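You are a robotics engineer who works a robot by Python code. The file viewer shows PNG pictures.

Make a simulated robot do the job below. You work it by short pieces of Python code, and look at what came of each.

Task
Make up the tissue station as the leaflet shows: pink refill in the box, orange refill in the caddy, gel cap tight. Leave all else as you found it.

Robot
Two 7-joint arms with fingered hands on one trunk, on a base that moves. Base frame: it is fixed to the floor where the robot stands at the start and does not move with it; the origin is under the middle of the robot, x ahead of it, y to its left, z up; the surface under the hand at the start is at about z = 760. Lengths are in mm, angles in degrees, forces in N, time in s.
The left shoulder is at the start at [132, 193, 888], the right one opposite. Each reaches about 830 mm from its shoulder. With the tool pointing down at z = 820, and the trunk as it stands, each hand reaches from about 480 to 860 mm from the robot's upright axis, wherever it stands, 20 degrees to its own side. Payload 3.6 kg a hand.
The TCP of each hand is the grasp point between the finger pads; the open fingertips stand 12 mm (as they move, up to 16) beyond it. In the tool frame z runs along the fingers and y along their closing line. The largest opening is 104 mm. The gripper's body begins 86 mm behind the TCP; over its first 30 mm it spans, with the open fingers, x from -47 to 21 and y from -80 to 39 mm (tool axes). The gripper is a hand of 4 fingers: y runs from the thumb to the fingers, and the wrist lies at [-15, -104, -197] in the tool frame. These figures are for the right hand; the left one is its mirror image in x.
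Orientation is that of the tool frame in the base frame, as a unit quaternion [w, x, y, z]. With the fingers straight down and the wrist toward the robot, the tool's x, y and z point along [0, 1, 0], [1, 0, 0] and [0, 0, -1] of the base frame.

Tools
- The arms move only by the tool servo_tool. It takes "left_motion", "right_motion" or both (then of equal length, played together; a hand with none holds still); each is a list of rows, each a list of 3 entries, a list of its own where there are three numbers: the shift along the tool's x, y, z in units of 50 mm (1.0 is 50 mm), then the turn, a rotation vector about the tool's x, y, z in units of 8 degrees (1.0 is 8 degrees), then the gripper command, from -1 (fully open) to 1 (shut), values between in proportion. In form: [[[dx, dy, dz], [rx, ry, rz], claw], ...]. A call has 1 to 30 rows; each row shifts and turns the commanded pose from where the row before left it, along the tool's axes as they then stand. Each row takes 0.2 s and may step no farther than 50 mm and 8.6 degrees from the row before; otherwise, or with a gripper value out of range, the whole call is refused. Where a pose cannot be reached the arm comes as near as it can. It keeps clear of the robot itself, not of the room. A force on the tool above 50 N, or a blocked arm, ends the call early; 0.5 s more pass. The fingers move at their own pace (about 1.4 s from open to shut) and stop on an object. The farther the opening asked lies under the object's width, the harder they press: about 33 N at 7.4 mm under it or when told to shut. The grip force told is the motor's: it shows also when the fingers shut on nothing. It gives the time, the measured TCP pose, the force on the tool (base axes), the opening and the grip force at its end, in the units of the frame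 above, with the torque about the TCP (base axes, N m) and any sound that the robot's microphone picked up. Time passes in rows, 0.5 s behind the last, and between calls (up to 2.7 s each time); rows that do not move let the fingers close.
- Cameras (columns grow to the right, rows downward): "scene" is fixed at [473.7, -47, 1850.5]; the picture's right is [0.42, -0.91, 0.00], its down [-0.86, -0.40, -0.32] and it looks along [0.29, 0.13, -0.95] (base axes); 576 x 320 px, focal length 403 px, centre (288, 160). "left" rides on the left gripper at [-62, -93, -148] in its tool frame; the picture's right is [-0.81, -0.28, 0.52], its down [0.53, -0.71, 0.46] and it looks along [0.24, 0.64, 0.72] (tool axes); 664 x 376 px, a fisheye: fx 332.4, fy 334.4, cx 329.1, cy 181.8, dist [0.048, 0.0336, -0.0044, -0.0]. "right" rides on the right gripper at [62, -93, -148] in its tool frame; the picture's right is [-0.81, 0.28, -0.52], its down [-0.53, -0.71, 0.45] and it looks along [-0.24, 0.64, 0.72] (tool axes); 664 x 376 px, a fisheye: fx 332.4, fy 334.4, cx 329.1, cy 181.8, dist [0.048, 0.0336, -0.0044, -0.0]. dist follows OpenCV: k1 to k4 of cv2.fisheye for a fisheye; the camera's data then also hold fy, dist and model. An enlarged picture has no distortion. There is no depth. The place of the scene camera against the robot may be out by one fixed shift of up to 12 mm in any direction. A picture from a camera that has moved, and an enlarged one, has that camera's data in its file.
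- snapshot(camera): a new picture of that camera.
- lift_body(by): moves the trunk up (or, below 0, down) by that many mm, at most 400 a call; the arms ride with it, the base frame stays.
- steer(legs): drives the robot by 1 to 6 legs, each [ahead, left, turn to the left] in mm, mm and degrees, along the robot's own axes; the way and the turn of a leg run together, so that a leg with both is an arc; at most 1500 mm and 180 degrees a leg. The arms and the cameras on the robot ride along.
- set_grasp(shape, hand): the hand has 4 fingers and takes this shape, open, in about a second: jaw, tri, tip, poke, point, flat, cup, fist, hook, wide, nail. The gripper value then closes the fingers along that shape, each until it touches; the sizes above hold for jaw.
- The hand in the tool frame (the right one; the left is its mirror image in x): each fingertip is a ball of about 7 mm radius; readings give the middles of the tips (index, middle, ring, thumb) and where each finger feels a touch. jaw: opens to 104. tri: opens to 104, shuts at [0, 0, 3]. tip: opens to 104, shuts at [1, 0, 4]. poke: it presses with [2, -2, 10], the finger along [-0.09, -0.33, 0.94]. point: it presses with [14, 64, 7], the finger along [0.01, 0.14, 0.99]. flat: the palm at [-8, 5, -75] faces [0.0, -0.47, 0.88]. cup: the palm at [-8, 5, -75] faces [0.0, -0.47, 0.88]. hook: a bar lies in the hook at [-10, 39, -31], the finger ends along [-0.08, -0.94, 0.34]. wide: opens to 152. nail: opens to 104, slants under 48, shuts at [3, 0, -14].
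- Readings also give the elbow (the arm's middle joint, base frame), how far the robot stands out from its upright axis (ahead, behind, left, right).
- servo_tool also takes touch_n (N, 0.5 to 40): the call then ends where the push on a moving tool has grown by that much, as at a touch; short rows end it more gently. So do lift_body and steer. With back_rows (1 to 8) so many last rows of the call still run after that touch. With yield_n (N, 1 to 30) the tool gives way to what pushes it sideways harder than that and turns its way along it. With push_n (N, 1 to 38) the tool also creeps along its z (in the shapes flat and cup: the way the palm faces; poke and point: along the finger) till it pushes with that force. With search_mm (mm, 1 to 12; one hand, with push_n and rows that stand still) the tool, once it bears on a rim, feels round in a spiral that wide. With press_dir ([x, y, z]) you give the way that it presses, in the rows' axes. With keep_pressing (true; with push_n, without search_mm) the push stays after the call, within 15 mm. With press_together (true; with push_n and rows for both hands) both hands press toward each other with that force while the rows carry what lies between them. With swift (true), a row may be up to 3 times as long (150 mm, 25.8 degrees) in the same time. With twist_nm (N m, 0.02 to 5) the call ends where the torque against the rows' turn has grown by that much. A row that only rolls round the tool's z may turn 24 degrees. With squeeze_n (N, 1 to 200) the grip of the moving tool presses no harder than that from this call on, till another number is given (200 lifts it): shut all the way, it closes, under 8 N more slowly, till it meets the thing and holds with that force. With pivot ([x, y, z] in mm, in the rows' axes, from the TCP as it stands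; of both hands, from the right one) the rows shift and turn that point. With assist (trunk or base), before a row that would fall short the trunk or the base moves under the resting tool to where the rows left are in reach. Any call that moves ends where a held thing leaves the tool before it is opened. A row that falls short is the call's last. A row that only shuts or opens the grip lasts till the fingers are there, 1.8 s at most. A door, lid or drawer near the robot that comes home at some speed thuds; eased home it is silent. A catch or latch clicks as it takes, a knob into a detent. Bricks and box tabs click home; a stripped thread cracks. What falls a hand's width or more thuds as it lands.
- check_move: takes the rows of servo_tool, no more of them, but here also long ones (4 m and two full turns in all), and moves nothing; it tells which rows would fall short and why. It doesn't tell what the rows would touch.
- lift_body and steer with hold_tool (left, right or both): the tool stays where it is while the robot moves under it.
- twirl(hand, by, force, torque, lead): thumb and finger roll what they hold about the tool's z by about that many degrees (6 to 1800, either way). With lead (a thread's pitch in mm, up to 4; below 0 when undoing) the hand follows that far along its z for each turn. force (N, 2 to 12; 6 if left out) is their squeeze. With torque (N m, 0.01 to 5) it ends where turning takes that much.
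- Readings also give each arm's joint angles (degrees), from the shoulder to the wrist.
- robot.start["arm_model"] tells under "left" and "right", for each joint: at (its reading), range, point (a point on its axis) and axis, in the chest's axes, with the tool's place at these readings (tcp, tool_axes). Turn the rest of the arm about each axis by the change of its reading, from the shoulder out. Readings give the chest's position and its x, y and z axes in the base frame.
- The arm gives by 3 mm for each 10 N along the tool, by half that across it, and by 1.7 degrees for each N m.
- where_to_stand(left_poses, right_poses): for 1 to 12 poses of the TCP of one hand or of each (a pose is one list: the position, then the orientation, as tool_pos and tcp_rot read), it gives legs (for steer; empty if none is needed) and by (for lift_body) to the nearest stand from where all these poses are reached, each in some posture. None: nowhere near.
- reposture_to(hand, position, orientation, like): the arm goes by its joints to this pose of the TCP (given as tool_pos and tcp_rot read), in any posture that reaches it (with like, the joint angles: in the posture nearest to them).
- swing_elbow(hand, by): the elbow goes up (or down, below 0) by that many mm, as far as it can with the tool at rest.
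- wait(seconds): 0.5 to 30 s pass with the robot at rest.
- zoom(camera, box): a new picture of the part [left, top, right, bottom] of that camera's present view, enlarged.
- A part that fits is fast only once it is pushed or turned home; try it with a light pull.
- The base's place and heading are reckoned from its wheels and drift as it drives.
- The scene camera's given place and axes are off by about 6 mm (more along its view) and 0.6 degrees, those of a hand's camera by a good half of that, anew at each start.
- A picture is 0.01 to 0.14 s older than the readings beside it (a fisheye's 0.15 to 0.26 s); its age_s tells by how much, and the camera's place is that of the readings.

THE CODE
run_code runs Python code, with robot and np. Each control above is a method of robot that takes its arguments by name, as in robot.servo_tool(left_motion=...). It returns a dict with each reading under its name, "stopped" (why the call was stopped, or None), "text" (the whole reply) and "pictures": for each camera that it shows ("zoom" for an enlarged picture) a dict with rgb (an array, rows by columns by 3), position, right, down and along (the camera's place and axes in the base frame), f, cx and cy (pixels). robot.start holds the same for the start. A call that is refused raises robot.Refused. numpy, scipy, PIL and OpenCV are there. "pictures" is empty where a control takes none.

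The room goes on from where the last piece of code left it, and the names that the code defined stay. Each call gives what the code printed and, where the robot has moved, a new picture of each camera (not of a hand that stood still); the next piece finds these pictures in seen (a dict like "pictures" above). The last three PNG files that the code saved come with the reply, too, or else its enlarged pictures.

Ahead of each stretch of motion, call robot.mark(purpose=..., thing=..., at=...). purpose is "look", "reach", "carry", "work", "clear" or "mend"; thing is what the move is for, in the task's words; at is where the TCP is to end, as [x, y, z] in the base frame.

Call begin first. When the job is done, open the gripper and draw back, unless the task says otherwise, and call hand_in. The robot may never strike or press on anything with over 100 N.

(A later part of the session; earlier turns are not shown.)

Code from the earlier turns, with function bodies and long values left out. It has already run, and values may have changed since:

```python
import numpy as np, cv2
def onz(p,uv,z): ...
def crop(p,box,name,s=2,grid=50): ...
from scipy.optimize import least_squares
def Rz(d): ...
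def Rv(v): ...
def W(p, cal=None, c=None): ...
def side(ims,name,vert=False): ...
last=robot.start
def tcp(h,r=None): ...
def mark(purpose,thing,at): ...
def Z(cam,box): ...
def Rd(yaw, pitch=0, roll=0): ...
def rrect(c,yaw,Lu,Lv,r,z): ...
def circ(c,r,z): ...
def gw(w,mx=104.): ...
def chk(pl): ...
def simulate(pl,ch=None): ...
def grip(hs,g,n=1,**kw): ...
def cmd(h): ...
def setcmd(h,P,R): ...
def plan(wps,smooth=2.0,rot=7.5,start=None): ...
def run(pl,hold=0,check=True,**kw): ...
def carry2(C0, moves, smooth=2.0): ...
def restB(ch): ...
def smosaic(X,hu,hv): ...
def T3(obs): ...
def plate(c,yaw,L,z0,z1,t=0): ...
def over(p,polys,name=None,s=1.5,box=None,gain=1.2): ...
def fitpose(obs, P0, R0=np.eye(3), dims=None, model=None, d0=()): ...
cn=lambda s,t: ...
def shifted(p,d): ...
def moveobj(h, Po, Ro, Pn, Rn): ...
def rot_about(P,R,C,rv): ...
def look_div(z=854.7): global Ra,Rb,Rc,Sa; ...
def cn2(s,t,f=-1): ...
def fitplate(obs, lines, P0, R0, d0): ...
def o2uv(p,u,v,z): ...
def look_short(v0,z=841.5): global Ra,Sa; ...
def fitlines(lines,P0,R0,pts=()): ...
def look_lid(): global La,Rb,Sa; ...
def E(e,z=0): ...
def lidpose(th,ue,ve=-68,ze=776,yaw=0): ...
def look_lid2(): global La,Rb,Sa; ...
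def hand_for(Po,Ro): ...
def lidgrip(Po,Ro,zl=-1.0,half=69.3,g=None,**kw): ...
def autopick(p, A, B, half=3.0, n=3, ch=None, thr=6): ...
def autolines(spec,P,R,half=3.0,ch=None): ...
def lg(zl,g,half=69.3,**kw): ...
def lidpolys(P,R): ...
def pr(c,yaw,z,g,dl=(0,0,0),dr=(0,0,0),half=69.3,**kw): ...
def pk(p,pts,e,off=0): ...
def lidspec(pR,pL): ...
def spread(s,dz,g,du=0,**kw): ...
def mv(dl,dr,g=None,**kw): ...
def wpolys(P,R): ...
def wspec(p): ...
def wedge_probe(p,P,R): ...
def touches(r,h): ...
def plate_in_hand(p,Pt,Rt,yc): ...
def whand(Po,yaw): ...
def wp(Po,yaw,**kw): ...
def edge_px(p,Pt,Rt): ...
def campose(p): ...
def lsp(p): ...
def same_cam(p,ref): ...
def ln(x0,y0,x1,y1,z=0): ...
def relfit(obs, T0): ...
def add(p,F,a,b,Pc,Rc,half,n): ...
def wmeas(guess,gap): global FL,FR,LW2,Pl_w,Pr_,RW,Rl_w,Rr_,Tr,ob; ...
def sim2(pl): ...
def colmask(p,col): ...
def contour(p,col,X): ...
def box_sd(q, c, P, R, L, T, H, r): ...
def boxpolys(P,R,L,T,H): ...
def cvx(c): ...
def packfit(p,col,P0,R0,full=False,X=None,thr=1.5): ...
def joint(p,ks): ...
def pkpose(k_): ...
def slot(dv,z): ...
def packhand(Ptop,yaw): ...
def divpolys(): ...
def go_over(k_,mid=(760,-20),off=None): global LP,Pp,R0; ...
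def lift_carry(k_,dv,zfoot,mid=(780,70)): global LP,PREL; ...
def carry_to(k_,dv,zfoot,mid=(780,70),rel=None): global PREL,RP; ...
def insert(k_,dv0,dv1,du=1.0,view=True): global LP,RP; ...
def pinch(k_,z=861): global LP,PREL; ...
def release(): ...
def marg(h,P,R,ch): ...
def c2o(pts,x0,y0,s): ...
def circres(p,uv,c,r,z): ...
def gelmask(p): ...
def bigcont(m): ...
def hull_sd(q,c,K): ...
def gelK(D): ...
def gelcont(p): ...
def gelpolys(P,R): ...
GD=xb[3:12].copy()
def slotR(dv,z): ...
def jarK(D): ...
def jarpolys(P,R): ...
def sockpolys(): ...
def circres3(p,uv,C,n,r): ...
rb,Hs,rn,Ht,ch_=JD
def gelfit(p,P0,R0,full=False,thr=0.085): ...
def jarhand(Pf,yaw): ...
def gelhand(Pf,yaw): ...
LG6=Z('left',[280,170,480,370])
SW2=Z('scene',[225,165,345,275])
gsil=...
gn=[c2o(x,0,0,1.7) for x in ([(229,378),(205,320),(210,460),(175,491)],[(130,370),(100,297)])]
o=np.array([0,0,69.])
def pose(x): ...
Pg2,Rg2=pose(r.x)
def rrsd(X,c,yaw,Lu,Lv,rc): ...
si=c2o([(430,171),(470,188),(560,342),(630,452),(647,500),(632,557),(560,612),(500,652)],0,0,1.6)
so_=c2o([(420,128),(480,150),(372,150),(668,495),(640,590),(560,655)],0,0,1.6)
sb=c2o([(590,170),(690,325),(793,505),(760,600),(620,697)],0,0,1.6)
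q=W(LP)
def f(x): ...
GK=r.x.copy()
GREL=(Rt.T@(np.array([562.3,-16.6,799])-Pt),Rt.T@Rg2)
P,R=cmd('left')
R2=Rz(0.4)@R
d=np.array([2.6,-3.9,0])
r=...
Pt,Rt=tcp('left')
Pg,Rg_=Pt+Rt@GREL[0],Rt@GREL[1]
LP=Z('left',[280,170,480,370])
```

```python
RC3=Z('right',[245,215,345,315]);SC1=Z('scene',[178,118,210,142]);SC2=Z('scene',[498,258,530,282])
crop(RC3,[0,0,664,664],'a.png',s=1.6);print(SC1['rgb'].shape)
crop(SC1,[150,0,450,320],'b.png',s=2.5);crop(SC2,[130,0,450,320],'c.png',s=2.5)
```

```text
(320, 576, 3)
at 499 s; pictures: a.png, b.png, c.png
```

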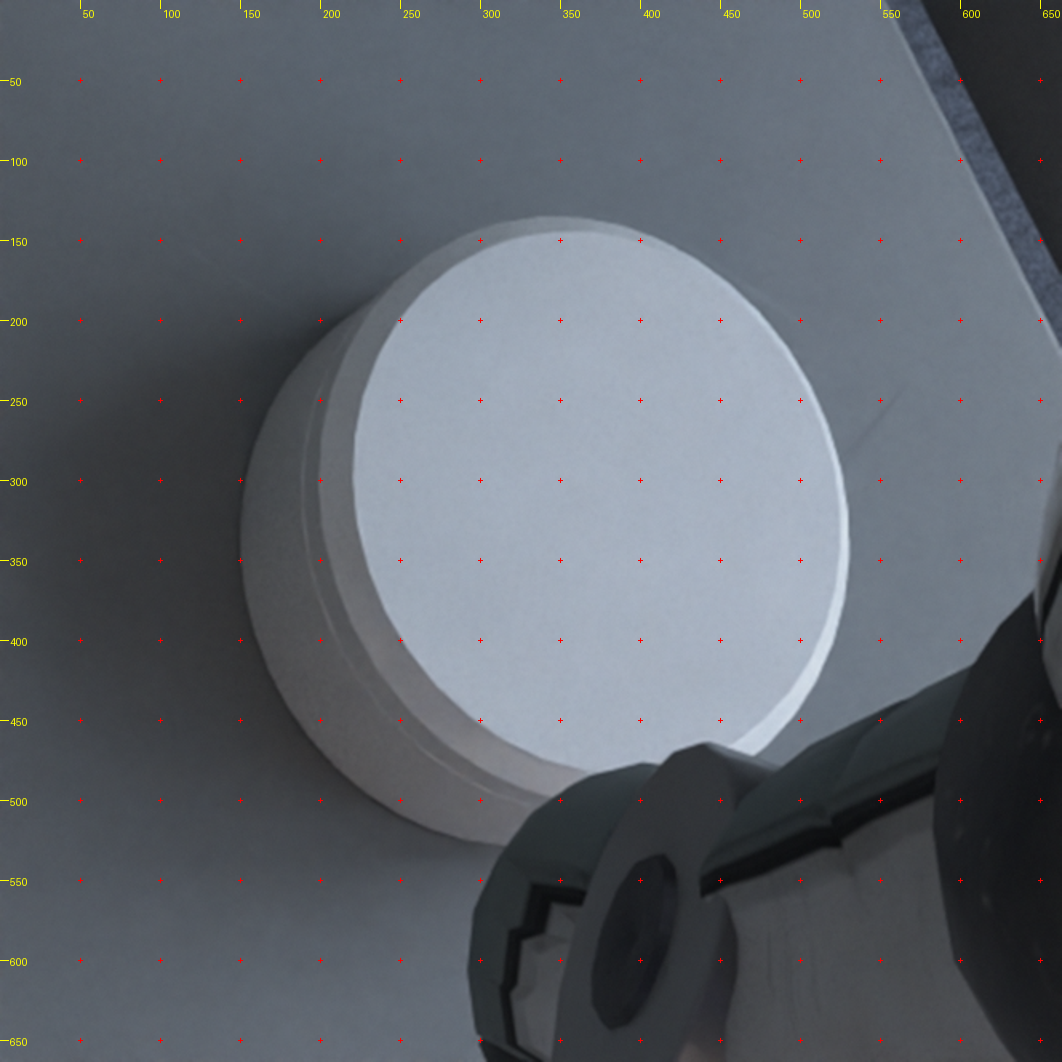

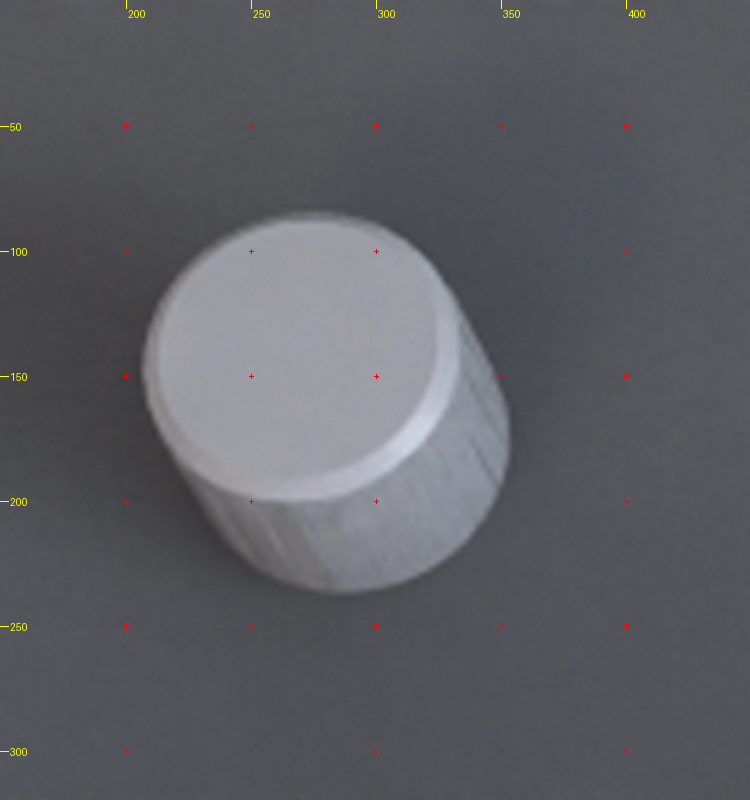

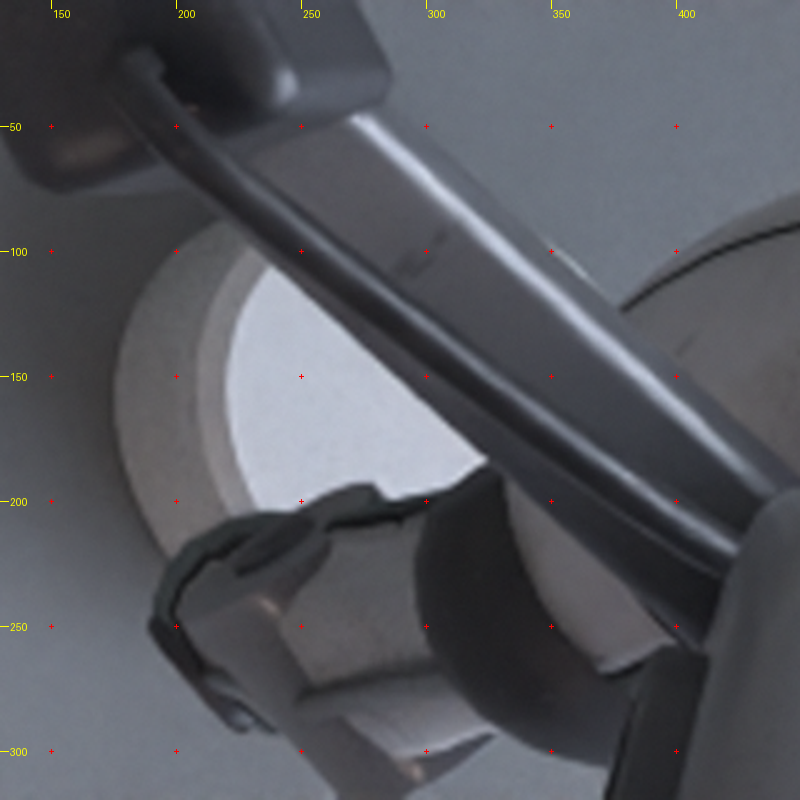

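```python
k=[c2o(x,0,0,1.6) for x in ([(353,480),(400,635),(490,730),(570,766),(400,320),(480,252),(565,232),(700,280),(800,395),(841,530),(800,685)],[(319,490),(370,650),(470,755),(555,797),(350,345),(440,250),(550,216),(849,550),(800,712)],[(240,530),(270,660),(360,785),(500,845),(270,410),(345,315)])]
def capfit(p,k,x0,zb,rfix=None):
    def f(x):
        z=zb if rfix is None else x[5]
        return np.concatenate([circres(p,k[0],x[:2],x[2]-x[4],z+x[3]),circres(p,k[1],x[:2],x[2],z+x[3]-x[4]),circres(p,k[2],x[:2],x[2],z),[] if rfix is None else [5*(x[2]-rfix)]])
    r=least_squares(f,list(x0)+([] if rfix is None else [zb]),loss='soft_l1',f_scale=0.3);print(r.x,np.abs(r.fun).mean());return r.x
JCX=capfit(RC3,k,[655,-693,18,12,1.4],761.3);capfit(RC3,k,[655,-693,18,12,1.4],761.3,18.16)
kg=[c2o(x,150,0,2.5) for x in ([(160,365),(310,222),(437,340),(280,480),(200,455),(390,430),(400,258),(205,265)],[(142,370),(310,210),(459,345),(280,500),(410,450)],[(510,440),(345,593),(460,545),(260,570)])]
GCX=capfit(SC1,kg,[841,230,13,22,1.4],761)
```

```text
[ 654.26 -691.81   18.22   13.73    1.51] 0.12737962553276147
[ 654.23 -691.45   18.16   13.67    1.51  761.97] 0.12205244405315051
[842.68 231.38  13.49  22.11   1.57] 0.1755165891061543
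at 499 s; pictures: none, as the robot has not moved
```

```python
P,R=cmd('left');mark('clear','gel bottle',P+[0,0,50])
r=run(plan([dict(left=(P,R,gw(64)),n=4)],smooth=0))
Pr,Rr=cmd('right');er=(tcp('right')[0]-Pr)*[0.8,0.8,0];JC=np.array([654.2,-691.7,761.6]);GC=np.array([842.7,231.4,761.])
pl=plan([dict(left=(P+[-3,0,55],R,gw(64)),right=(Pr,Rr,gw(56)),v=20),
 dict(left=([680,110,905],Rd(-45,0,10),gw(56)),right=(Pr,Rr,gw(56)),v=42,rot=8.5),
 dict(left=([830,220,840],Rd(4),gw(50)),right=(np.array([JC[0],JC[1],790])-er,Rd(-50),gw(54)),v=42,rot=8.5),
 dict(left=([GC[0],GC[1],812],Rd(10),gw(48)),right=(np.array([JC[0],JC[1],775.5])-er,Rd(-50),gw(52)),v=10)])
simulate(pl);mark('reach','gel cap and jar cap',[GC[0],GC[1],812])
r=run(pl,hold=3)
Pt,Rt=tcp('right');print('jar cap in tool',Rt.T@(JC-Pt))
LC3=Z('left',[315,215,415,315]);crop(LC3,[0,0,664,664],'a.png',s=1.6)
```

```text
4 rows: every row is in reach
l P[564.61 -23.09 843.2 ] yaw -89.5 tilt 22.1 F[ 0.02 -0.41 -0.1 ] M[0.0, 0.02, 0.01] w 66.8 g 0.1 elb[ 440.98  360.13 1025.  ] q[ 82  42 -80 127  44 -54 -11]
t 501.4 left_mean force: [-0.39, 0.24, 0.27] | right_mean force: [0.01, 0.02, 0.0] | left joints allow a turn about the tool's z of: [230.0, -160.0]
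  off l [ 0.2  -0.04 -0.2 ] [-0.0, 0.0, 0.0]
left least margin 13 lowest elbow 1029 end [ 85.  34. -60.  67.  37. -58.  43.]
right least margin 47 lowest elbow 1076 end [ 69.  67. -56.  49.  59. -39.  43.]
20 rows: every row is in reach
l P[842.97 230.87 812.6 ] yaw 10.1 tilt 0.4 F[-0.16 -0.27  0.1 ] M[-0.03, 0.01, 0.03] w 47.1 g 0.1 elb[ 467.69  329.21 1037.5 ] q[ 85  34 -61  67  37 -58  44]
r P[ 654.7  -691.51  776.  ] yaw -49.9 tilt 0.3 F[-0.98  0.2   0.  ] M[-0.04, 0.01, 0.02] w 52.0 g 0.0 elb[ 339.13 -488.16 1079.7 ] q[ 70  68 -59  49  60 -38  44]
t 506.1 left_mean force: [0.11, -0.1, 0.15] | right_mean force: [0.13, 0.15, -0.01] | left joints allow a turn about the tool's z of: [60.0, -70.0] | right joints allow a turn about the tool's z of: [50.0, -10.0]
  off l [ 0.27 -0.53  0.6 ] [-0.17, -0.32, 0.12]
  off r [ 0.53 -0.89  0.5 ] [-0.25, 0.05, 0.06]
jar cap in tool [-0.45 -0.22 14.4 ]
at 506 s; pictures: scene, right, left, a.png
```

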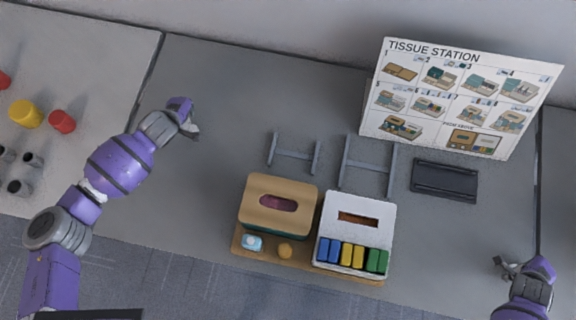

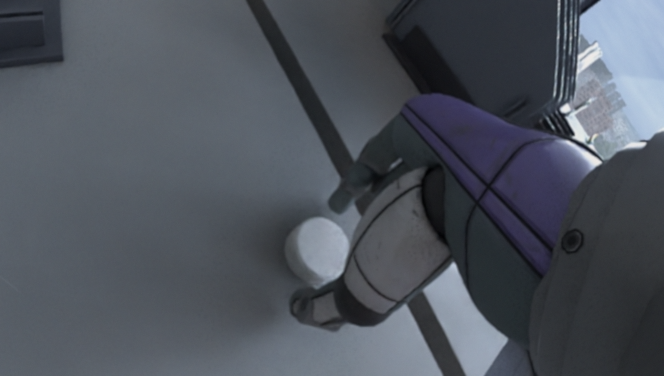

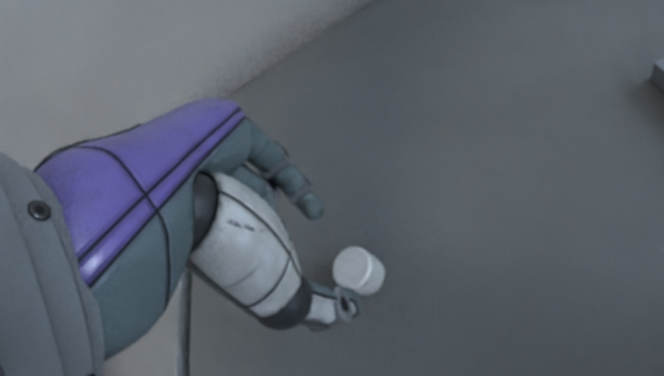

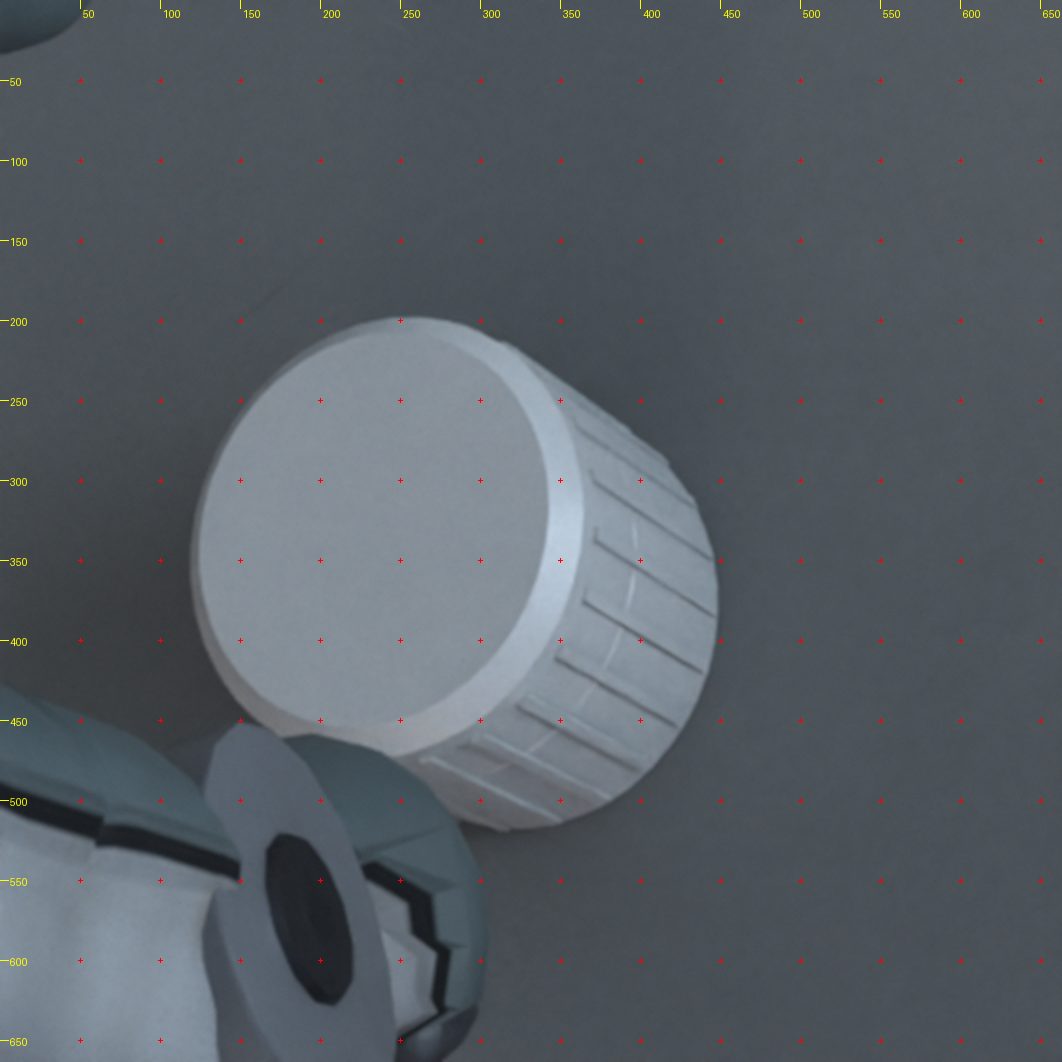

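```python
kg=[c2o(x,0,0,1.6) for x in ([(199,550),(230,430),(310,355),(400,332),(500,380),(549,510),(520,630),(450,700),(380,724),(250,685)],[(190,560),(410,317),(530,365),(584,515),(550,650),(470,728),(400,754)],[(718,605),(690,710),(600,805),(510,830),(700,510)])]
GCX=capfit(LC3,kg,[842,231,13.5,22,1.5],761.2);capfit(LC3,kg,[842,231,13.5,22,1.5],761.2,13.49)
RC4=Z('right',[265,190,385,330]);Pt,Rt=tcp('right')
def cappolys(P,R,r,H,c=1.5): return [circ([0,0],a,b)@R.T+P for a,b in ((r,0),(r,H-c),(r-c,H))]
def tips(h,r=None):
    r=last if r is None else r;P,R=tcp(h);T=np.array(r[h+'_fingertips'])[[0,3]]@R.T+P;return [circ(t[:2],7,t[2]) for t in T]
over(RC4,cappolys(JC,np.eye(3),18.2,13.7)+tips('right'),'a.png',s=1.5,gain=1.3);print(last['right_fingertips'],last['left_fingertips'])
```

```text
[841.44 231.7   13.68  21.57   1.54] 0.10975716562361747
[840.37 230.58  13.49  21.25   1.52 763.99] 0.10410530247710201
[[0.3, 33.4, 3.9], [-7.8, -3.0, -48.0], [-24.8, -7.3, -55.6], [-0.3, -34.6, 2.6]] [[-0.4, 31.3, 4.1], [8.7, -3.9, -47.6], [25.7, -7.4, -55.4], [-0.1, -31.5, 3.2]]
at 506 s; pictures: a.png
```

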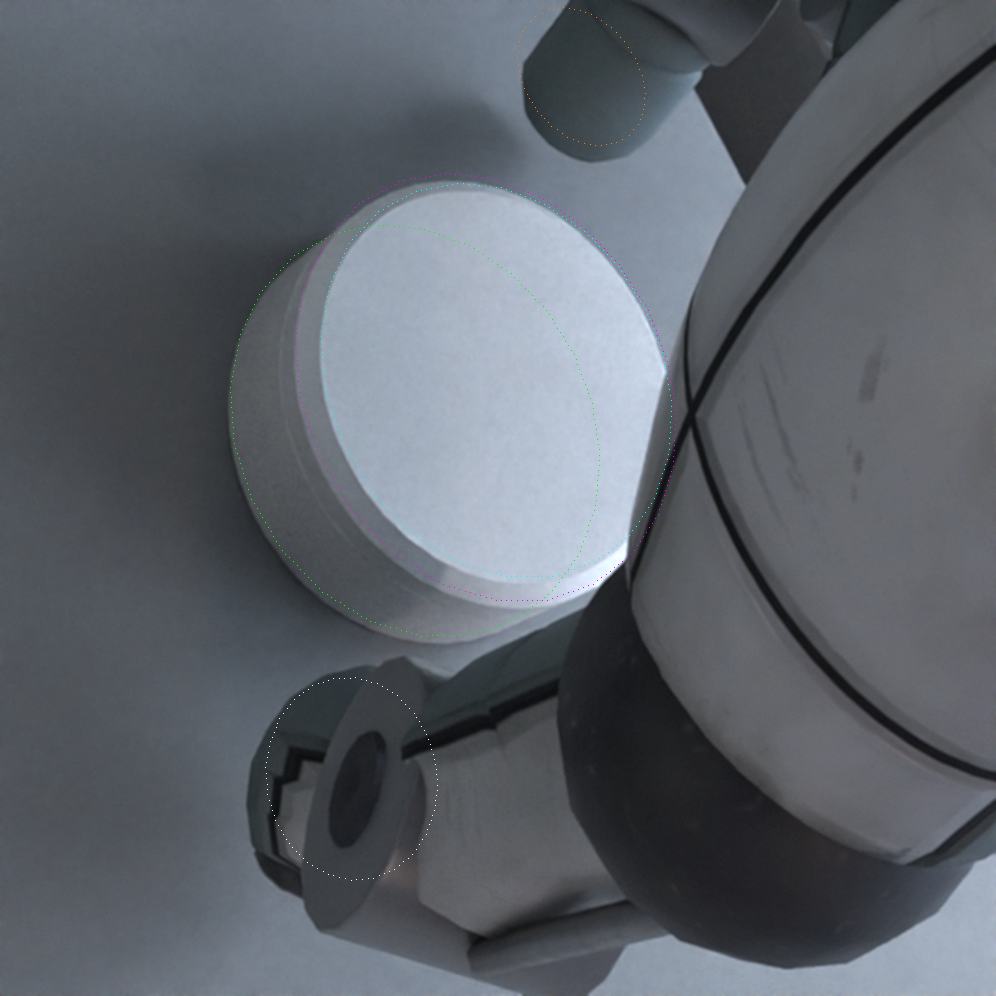

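```python
GC=np.array([841.2,231.4,761.2])
Pl,Rl=cmd('left');el=(tcp('left')[0]-Pl)*[0.8,0.8,0]+[0,0,1.0];Pr,Rr=cmd('right')
mark('reach','gel cap and jar cap',[GC[0],GC[1],777.7])
r=run(plan([dict(left=(np.array([GC[0],GC[1],777.7])+Rl[:,1]*1.0-el,Rl,gw(44)),right=(Pr+[0,0,-2.4],Rr,gw(52)),v=8)]),hold=1)
Pt,Rt=tcp('right');dj=Rt.T@(JC-Pt);Pt,Rt=tcp('left');dg=Rt.T@(GC-Pt);print('jar cap',dj,'gel cap',dg)
if abs(dj[0])<2.2 and 11<dj[2]<13.3 and abs(dg[0])<2 and 13.5<dg[2]<19.5 and not touches(r,'right'):
    r=grip(['left','right'],1,1,squeeze_n=10)
    Pt,Rt=tcp('right');JCREL=(Rt.T@(JC-Pt),Rt.T);Pt,Rt=tcp('left');GCREL=(Rt.T@(GC-Pt),Rt.T)
    tl,tr=touches(r,'left'),touches(r,'right')
    if tl and tr and tl[0] and tl[3] and tr[0] and tr[3]:
        P,R=cmd('right');Pl,Rl=cmd('left');mark('carry','jar cap and gel cap',P+[0,0,25])
        r=run(plan([dict(right=(P+[0,0,25],R,1),left=(Pl+[0,0,25],Rl,1),v=8)]),hold=3)
        RC4=Z('right',[265,190,385,330]);LC4=Z('left',[275,190,395,330]);Pt,Rt=tcp('right');Pl,Rl=tcp('left')
        side([over(LC4,cappolys(Pl+Rl@GCREL[0],Rl@GCREL[1],13.6,21.5)+tips('left'),s=1.3,gain=1.3),over(RC4,cappolys(Pt+Rt@JCREL[0],Rt@JCREL[1],18.2,13.7)+tips('right'),s=1.3,gain=1.3)],'a.png')
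```

```text
7 rows: every row is in reach
l P[843.32 230.59 777.7 ] yaw 10.1 tilt 0.4 F[-0.69  0.14  0.7 ] M[-0.01, -0.01, -0.01] w 43.8 g 0.0 elb[ 465.75  322.26 1024.1 ] q[ 82  32 -61  62  36 -53  44]
r P[ 654.37 -693.08  772.7 ] yaw -49.9 tilt 0.3 F[-0.02 -0.1   0.7 ] M[-0.03, 0.03, -0.02] w 52.0 g 0.1 elb[ 339.17 -488.48 1077.  ] q[ 70  67 -59  48  60 -38  43]
t 507.8 left joints allow a turn about the tool's z of: [50.0, -60.0] | right joints allow a turn about the tool's z of: [50.0, -10.0]
  off l [ 1.35 -1.41  1.  ] [-0.17, -0.32, 0.12]
  off r [ 0.21 -2.46 -0.4 ] [-0.25, 0.05, 0.06]
jar cap [ 0.8  -1.2  11.09] gel cap [ 1.23 -2.03 16.49]
l P[843.36 230.79 778.  ] yaw 10.1 tilt 0.4 F[-0.26 -0.25  0.2 ] M[0.03, -0.05, 0.0] w 20.7 g 10.2 elb[ 465.75  322.26 1024.1 ] q[ 82  32 -61  62  36 -53  44]
r P[ 654.39 -692.98  772.7 ] yaw -49.9 tilt 0.3 F[-0.51  0.51  0.2 ] M[-0.02, -0.02, -0.02] w 29.1 g 5.1 elb[ 339.17 -488.48 1077.  ] q[ 70  67 -59  48  60 -38  43]
t 509.5 left_mean force: [0.04, -0.12, 0.17] | left_touch: [[0.0, 12.8, 3.3], -, -, [-1.7, -13.8, 2.4]] | right_mean force: [0.02, 0.15, 0.06] | right_touch: [[0.7, 15.4, 3.9], -, -, [0.7, -21.3, 3.4]] | left joints allow a turn about the tool's z of: [50.0, -60.0] | right joints allow a turn about the tool's z of: [50.0, -10.0]
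  tips [[0.2, 17.3, 4.4], [7.6, -4.1, -52.1], [25.1, -6.6, -60.2], [0.1, -19.4, 2.8]]
  tips [[-0.6, 19.8, 4.4], [-7.4, -3.2, -53.3], [-24.9, -7.2, -61.3], [-0.8, -25.9, 3.1]]
6 rows: every row is in reach
l P[843.62 231.55 802.3 ] yaw 10.1 tilt 0.4 F[ 0.63 -0.44 -0.3 ] M[0.02, -0.0, 0.01] w 20.4 g 9.9 elb[ 465.28  329.4  1031.5 ] q[ 84  34 -60  65  37 -57  43]
r P[ 653.72 -693.25  798.6 ] yaw -49.9 tilt 0.3 F[ 0.    0.51 -0.1 ] M[-0.02, -0.01, -0.04] w 28.8 g 4.2 elb[ 327.81 -496.55 1088.2 ] q[ 71  70 -58  53  60 -41  44]
t 511.5 left_mean force: [0.37, -0.11, -0.17] | left_touch: [[0.5, 13.4, 3.8], -, -, [-0.8, -13.0, 3.1]] | right_mean force: [0.09, -0.12, -0.04] | right_touch: [[0.6, 15.1, 4.1], -, -, [0.6, -20.3, 2.8]] | left joints allow a turn about the tool's z of: [60.0, -60.0] | right joints allow a turn about the tool's z of: [50.0, -10.0]
  off l [ 1.65 -0.45  0.6 ] [-0.17, -0.32, 0.12]
  off r [-0.44 -2.63  0.5 ] [-0.25, 0.05, 0.06]
at 512 s; pictures: scene, right, left, a.png
```

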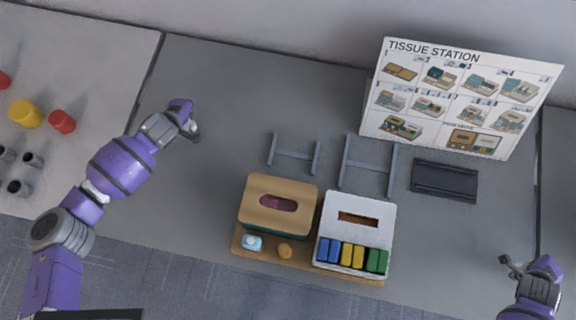

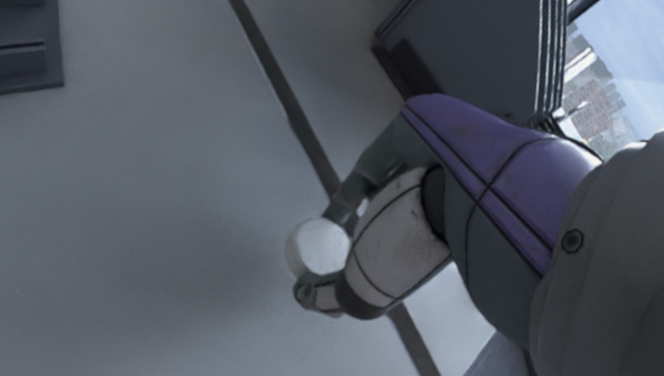

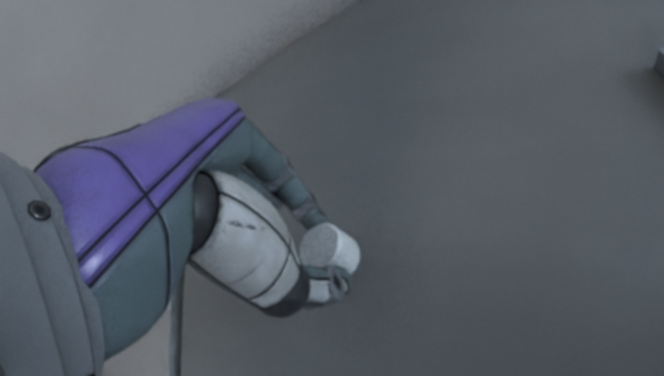

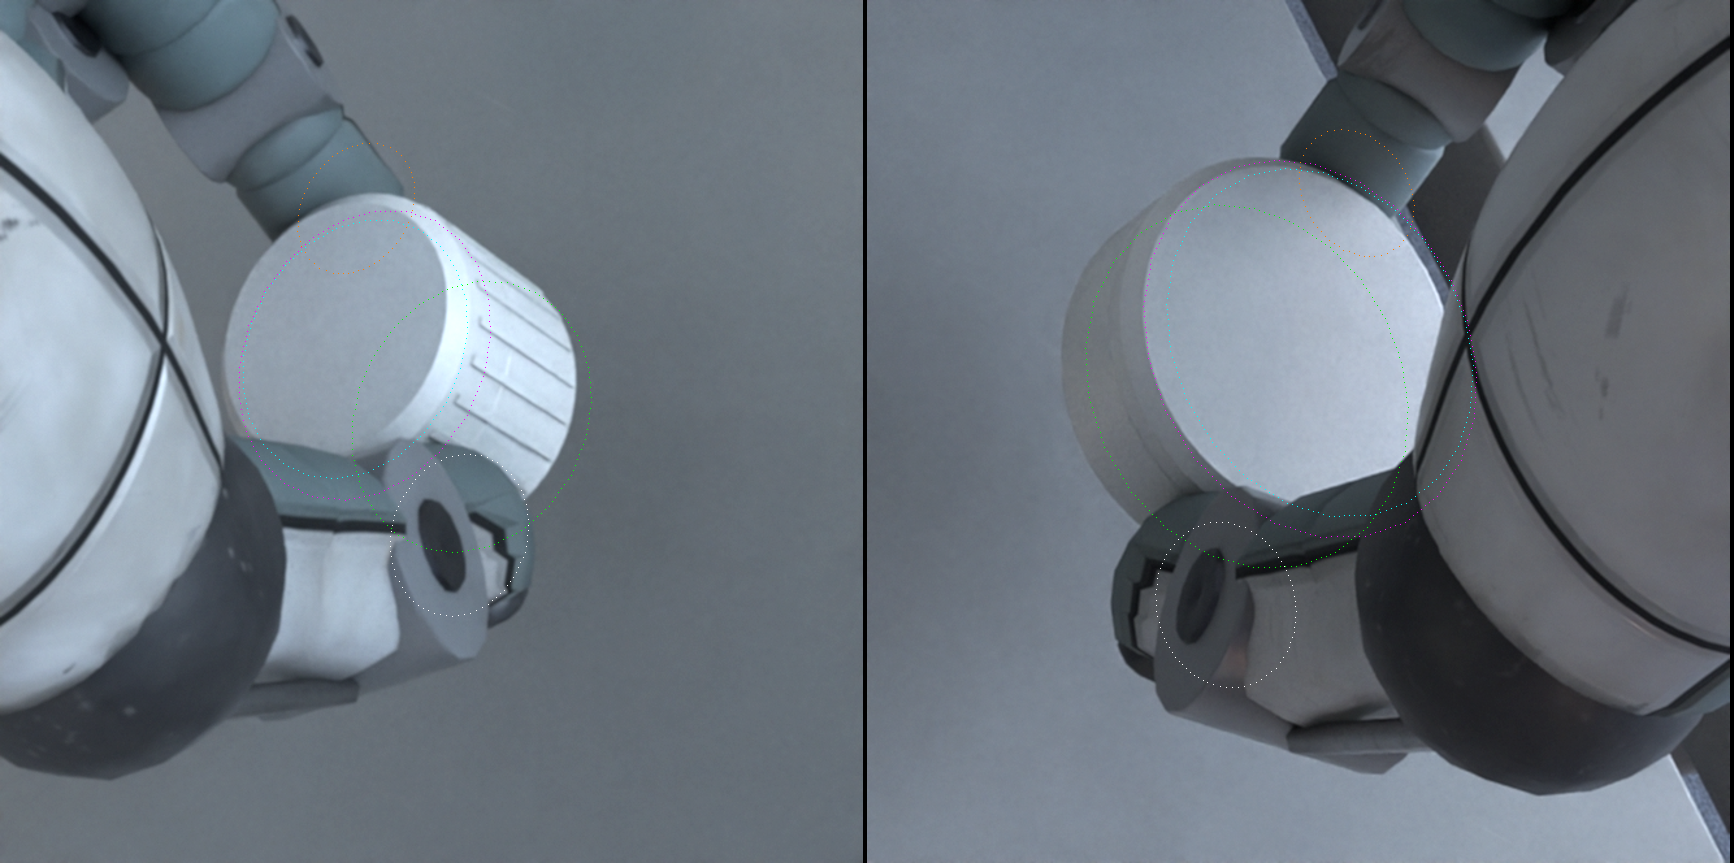

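```python
JCREL=(np.array([2.0,-1.4,12.3]),Rd(0).T);JT=np.array([565.8,-102.3,839.7])
P,R=cmd('right');Pl,Rl=cmd('left');Rh=Rd(90);Ph=JT+[0,0,9]-Rh@JCREL[0]+[0.9,-1.0,0]
mark('carry','jar cap',Ph)
pl=plan([dict(right=([640,-640,870],Rd(-35),1),left=([815,220,850],Rd(12),1),v=32,rot=6),
 dict(right=([600,-420,922],Rd(25),1),left=([720,180,895],Rd(18),1),v=38,rot=7.5),
 dict(right=([572,-140,922],Rd(84),1),left=([610,130,905],Rd(25),1),v=38,rot=7.5),
 dict(right=([Ph[0],Ph[1],895],Rh,1),v=22,rot=6),dict(right=(Ph,Rh,1),v=12)])
simulate(pl)
r=run(pl,hold=3)
Pt,Rt=tcp('right');Pj,Rj=Pt+Rt@JCREL[0],Rt@JCREL[1];print('cap foot',Pj)
RP=Z('right',[235,195,375,335]);crop(RP,[0,0,664,664],'a.png',s=1.7)
```

```text
left least margin 8 lowest elbow 1033 end [  98.   47.  -85.  132.   39. -103.  104.]
right least margin 22 lowest elbow 1040 end [ 77.  50. -61. 116.  86. -65. -36.]
26 rows: every row is in reach
l P[610.15 128.13 905.7 ] yaw 25.2 tilt 0.3 F[-0.04 -0.71  0.1 ] M[-0.02, 0.02, 0.02] w 20.4 g 10.5 elb[ 429.35  363.14 1023.6 ] q[  78   42  -61  133   28 -113   90]
r P[ 569.43 -101.27  858.3 ] yaw 90.0 tilt 0.4 F[ 0.06  0.29 -0.3 ] M[-0.02, 0.0, 0.01] w 30.6 g 4.8 elb[ 408.2  -431.43 1038.8 ] q[ 77  50 -62 115  86 -65 -36]
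t 517.4 left_mean force: [-0.18, -0.09, -0.04] | left_touch: [[-0.2, 13.9, 3.5], -, -, [-0.1, -13.3, 2.6]] | right_mean force: [-0.02, 0.15, -0.49] | right_touch: [[1.1, 15.6, 3.6], -, -, [1.4, -19.9, 3.0]] | left joints allow a turn about the tool's z of: [270.0, -60.0] | right joints allow a turn about the tool's z of: [110.0, -160.0]
  off l [ 0.15 -1.87  0.7 ] [-0.21, -0.27, 0.23]
  off r [ 0.73  0.63 -2.7 ] [-0.33, 0.15, -0.05]
cap foot [ 567.4  -102.74  846.01]
at 517 s; pictures: scene, right, left, a.png
```

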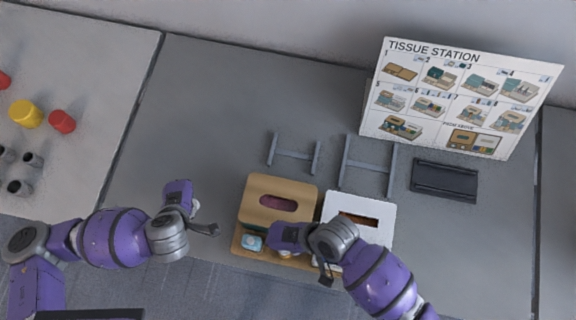

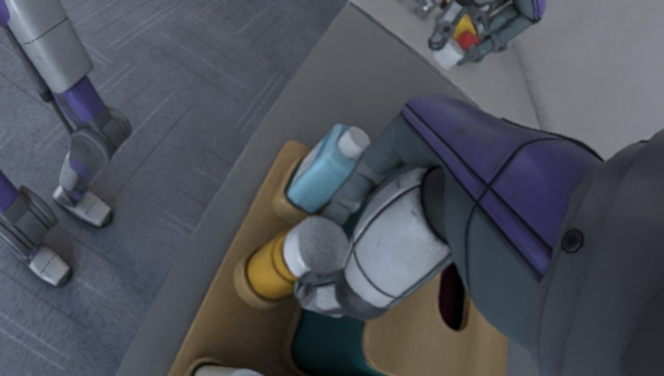

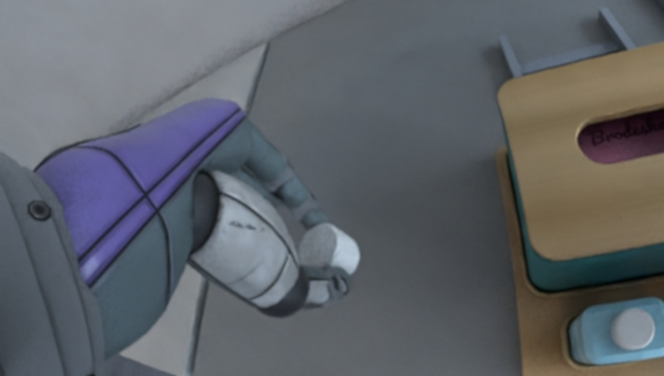

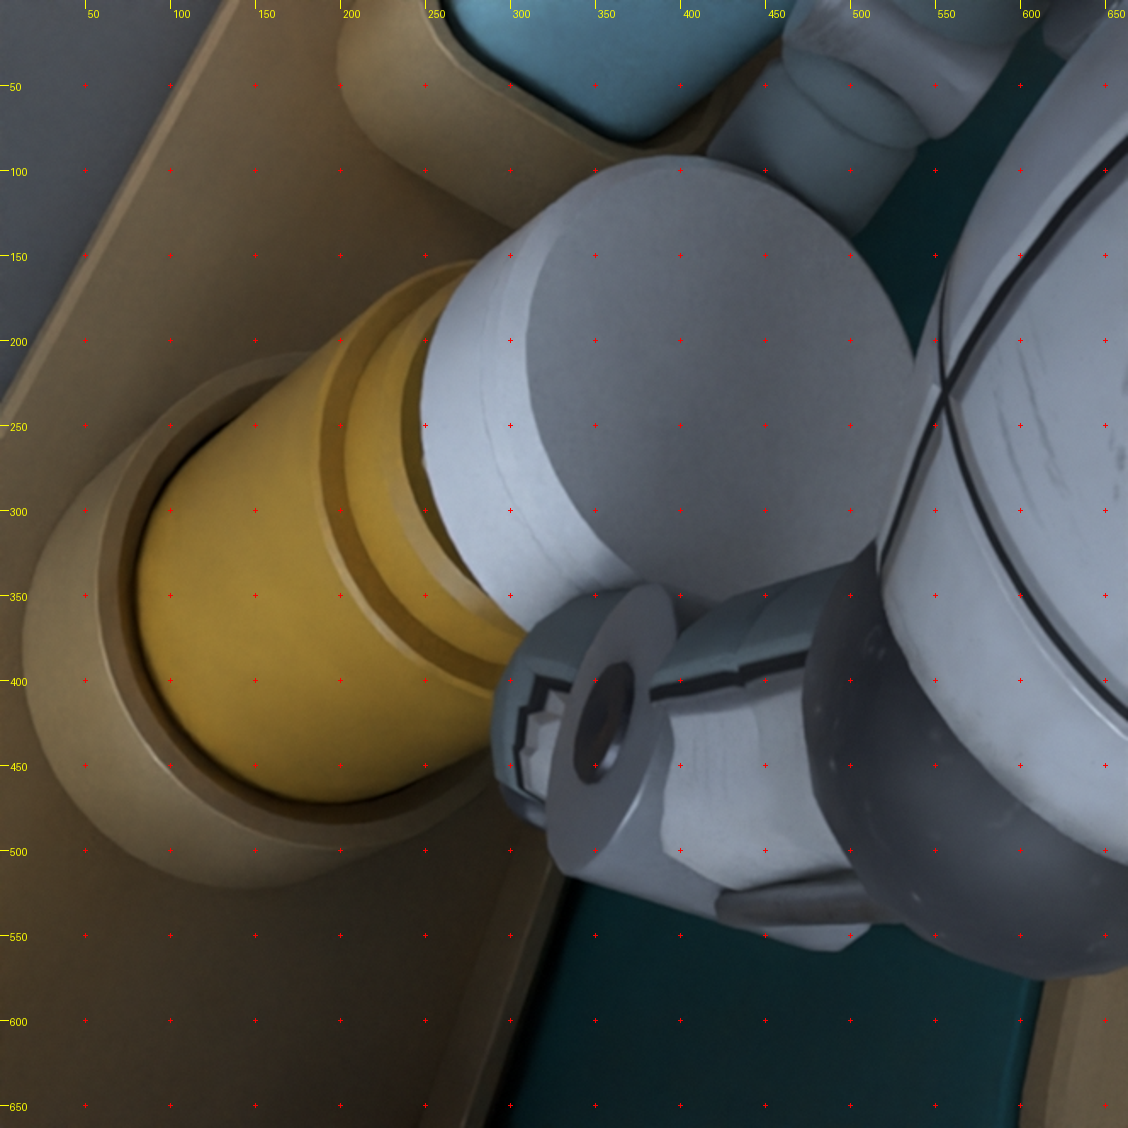

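```python
j5=[c2o(x,0,0,1.7) for x in ([(401,420),(420,505),(470,578),(415,345)],[(388,440),(405,515),(460,590),(500,622)],[(345,460),(375,555),(440,630),(500,662),(380,340),(430,285)],[(311,460),(345,585),(420,665),(480,697),(350,325),(410,275)])]
def f(x): return np.concatenate([circres(RP,u,x[:2],r_,x[2]+z-Ht) for u,r_,z in zip(j5,(rn-ch_,rn,rn,rb),(Ht,Ht-ch_,Hs,Hs-.8))]+[[(x[2]-839.7)*1.0]])
r=least_squares(f,JT,loss='soft_l1',f_scale=0.3);print('jar top',r.x,np.abs(r.fun).mean());JT2=r.x.copy()
c5=[c2o(x,0,0,1.7) for x in ([(525,345),(545,450),(590,530),(632,570),(558,235),(680,166),(850,237),(912,355)],[(680,155),(600,175)],[(420,410),(445,515),(490,592),(528,630),(445,310),(480,258)])]
def f(x):
    R=Rv([x[3],x[4],0]);n=R[:,2];P=x[:3]
    return np.concatenate([circres3(RP,u,P+n*z,n,r_) for u,r_,z in zip(c5,(16.7,18.2,18.2),(13.7,12.2,0))]+[[(x[2]-846)*0.3,x[3]*0.05,x[4]*0.05]])
r=least_squares(f,list(Pj)+[0.01,0.01],loss='soft_l1',f_scale=0.3);print('cap foot',r.x,np.abs(r.fun).mean());CF=r.x.copy()
over(RP,cappolys(CF[:3],Rv([CF[3],CF[4],0]),18.2,13.7)+jarpolys(JT2-[0,0,Ht],np.eye(3))[1:],'a.png',s=1.5,gain=1.3)
```

```text
jar top [ 565.81 -103.74  839.81] 0.23602190781444582
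cap foot [ 568.76 -103.94  846.31    1.14    0.99] 0.09741578013990755
at 517 s; pictures: a.png
```

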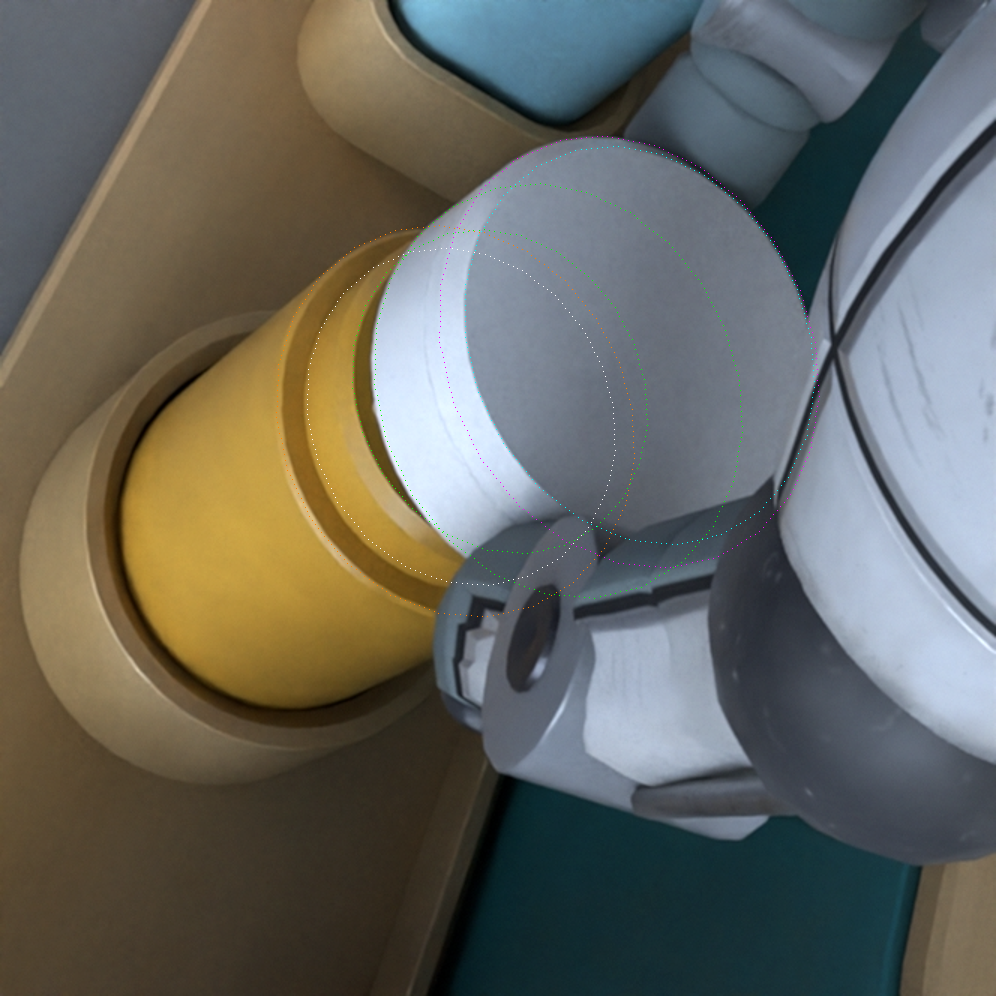

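```python
Pt0,Rt0=tcp('right');JCREL=(Rt0.T@(CF[:3]-Pt0),Rt0.T@Rv([CF[3],CF[4],0]))
P,R=cmd('right');mark('carry','jar cap',Pt0+[-2.9,0.2,-14])
r=run(plan([dict(right=(P+[-3.2,0.2,-3.5],R,1),v=2.5)],smooth=1),hold=3)
Pt,Rt=tcp('right');Pj,Rj=Pt+Rt@JCREL[0],Rt@JCREL[1];print('cap foot - jar top',Pj-JT2)
RP=Z('right',[255,205,365,315]);over(RP,cappolys(Pj,Rj,18.2,13.7)+jarpolys(JT2-[0,0,Ht],np.eye(3))[1:3],'a.png',s=1.6,gain=1.3)
```

```text
3 rows: every row is in reach
r P[ 566.93 -103.51  854.6 ] yaw 90.0 tilt 0.4 F[-0.02 -0.61 -0.4 ] M[0.02, 0.01, 0.01] w 29.2 g 4.5 elb[ 405.78 -433.28 1037.2 ] q[ 76  51 -62 116  86 -64 -36]
t 518.7 left_mean force: [0.08, 0.41, -0.17] | left_touch: [[-0.1, 13.1, 4.1], -, -, [-0.8, -13.9, 3.7]] | right_mean force: [0.1, -0.18, 0.21] | right_touch: [[1.1, 16.6, 4.6], -, -, [1.6, -18.9, 2.3]] | right joints allow a turn about the tool's z of: [110.0, -160.0]
  off r [ 1.43 -1.81 -2.9 ] [-0.32, 0.26, -0.05]
cap foot - jar top [ 0.42 -2.43  2.81]
at 519 s; pictures: scene, right, a.png
```

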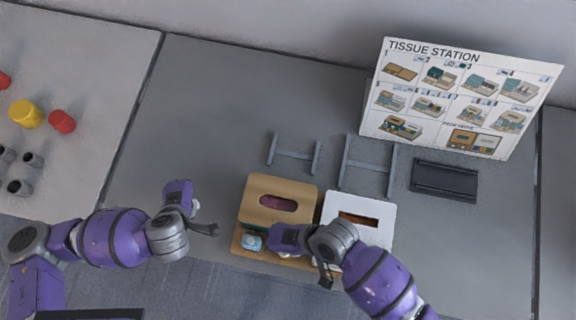

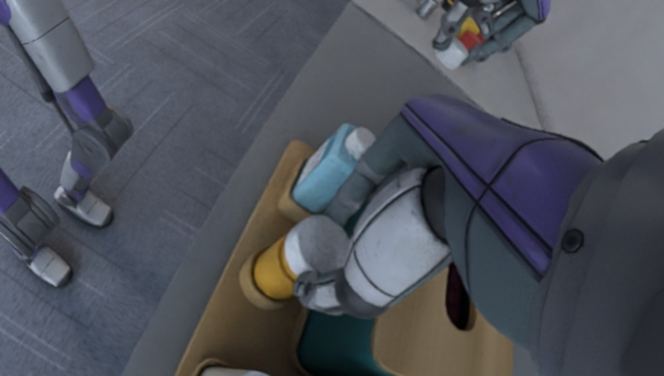

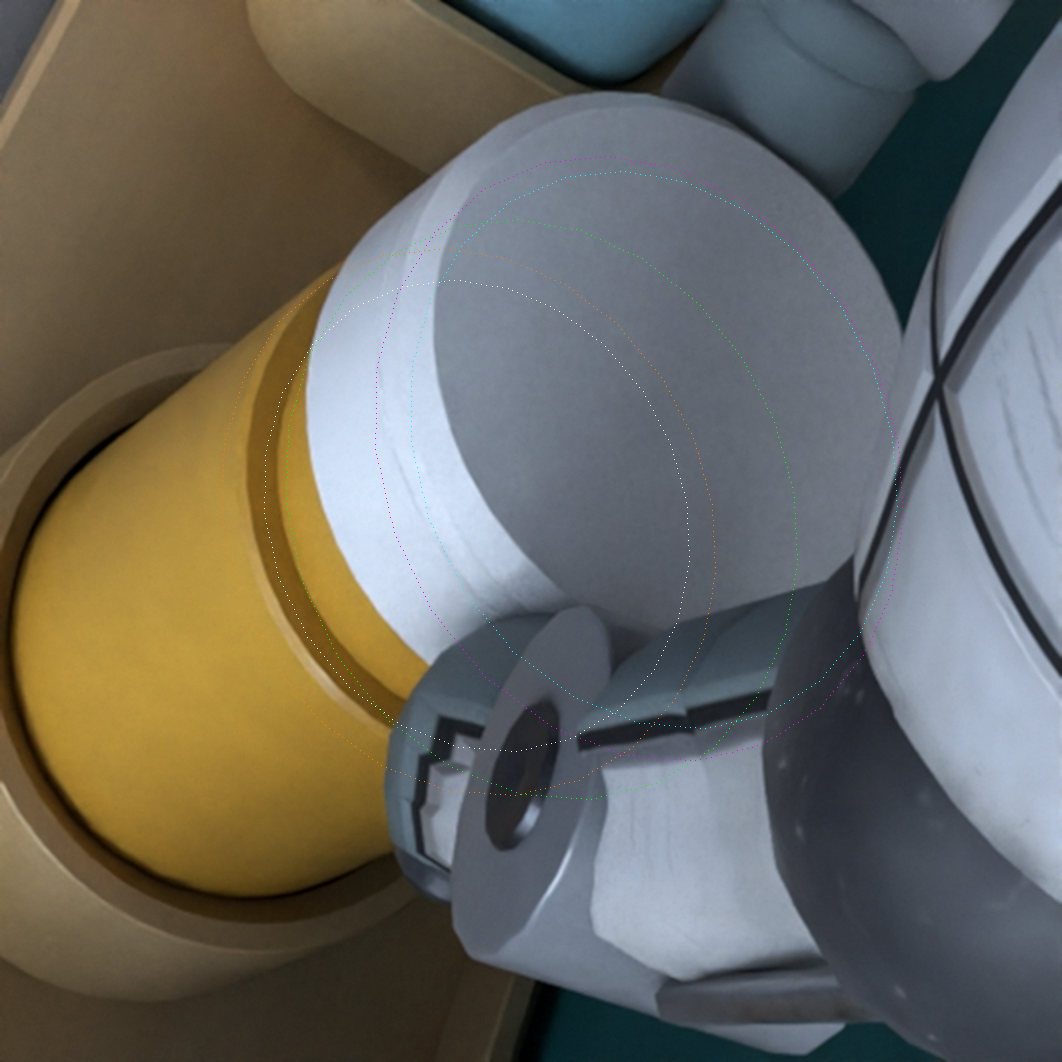

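```python
def relfit(RP,jn,js,ct,cch,cb,s,zc):
    jn,js,ct,cch,cb=[c2o(x,0,0,s) for x in (jn,js,ct,cch,cb)]
    def f(x): return np.concatenate([circres(RP,jn,x[:2],rn,x[2]+Hs-Ht),circres(RP,js,x[:2],rb,x[2]+Hs-.8-Ht),[(x[2]-839.7)*1.0]])
    r=least_squares(f,JT,loss='soft_l1',f_scale=0.3);J=r.x.copy();print('jar top',J,np.abs(r.fun).mean())
    def f(x):
        R=Rv([x[3],x[4],0]);n=R[:,2];P=x[:3]
        return np.concatenate([circres3(RP,u,P+n*z,n,r_) for u,r_,z in zip((ct,cch,cb),(16.7,18.2,18.2),(13.7,12.2,0))]+[[(x[2]-zc)*0.3,x[3]*0.05,x[4]*0.05]])
    r=least_squares(f,[J[0],J[1],zc,0.01,0.01],loss='soft_l1',f_scale=0.3);print('cap foot',r.x,np.abs(r.fun).mean(),'rel',r.x[:3]-J);return J,r.x
J,CF=relfit(RP,[(278,480),(305,585),(360,660),(408,698),(295,385)],[(237,480),(265,610),(330,700),(390,740),(265,355),(320,275)],[(432,330),(455,440),(510,535),(562,590),(455,215),(520,140),(630,104),(780,162),(860,248),(900,330)],[(600,91),(520,113)],[(306,400),(330,520),(385,620),(428,665),(320,310),(350,250)],1.6,842.6)
over(RP,cappolys(CF[:3],Rv([CF[3],CF[4],0]),18.2,13.7)+jarpolys(J-[0,0,Ht],np.eye(3))[1:3],'a.png',s=1.5,gain=1.3)
print(Rt.T@(CF[:3]-Pt),JCREL[0],Rt.T@(W(RP)['position']-Pt))
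```

```text
jar top [ 566.29 -102.09  839.7 ] 0.12184878564776931
cap foot [ 565.49 -102.29  843.76   -0.43    0.83] 0.09000767422009145 rel [-0.8  -0.2   4.06]
[ 1.39  1.28 10.84] [ 0.64 -2.6  12.  ] [  61.07  -89.2  -150.19]
at 519 s; pictures: a.png
```

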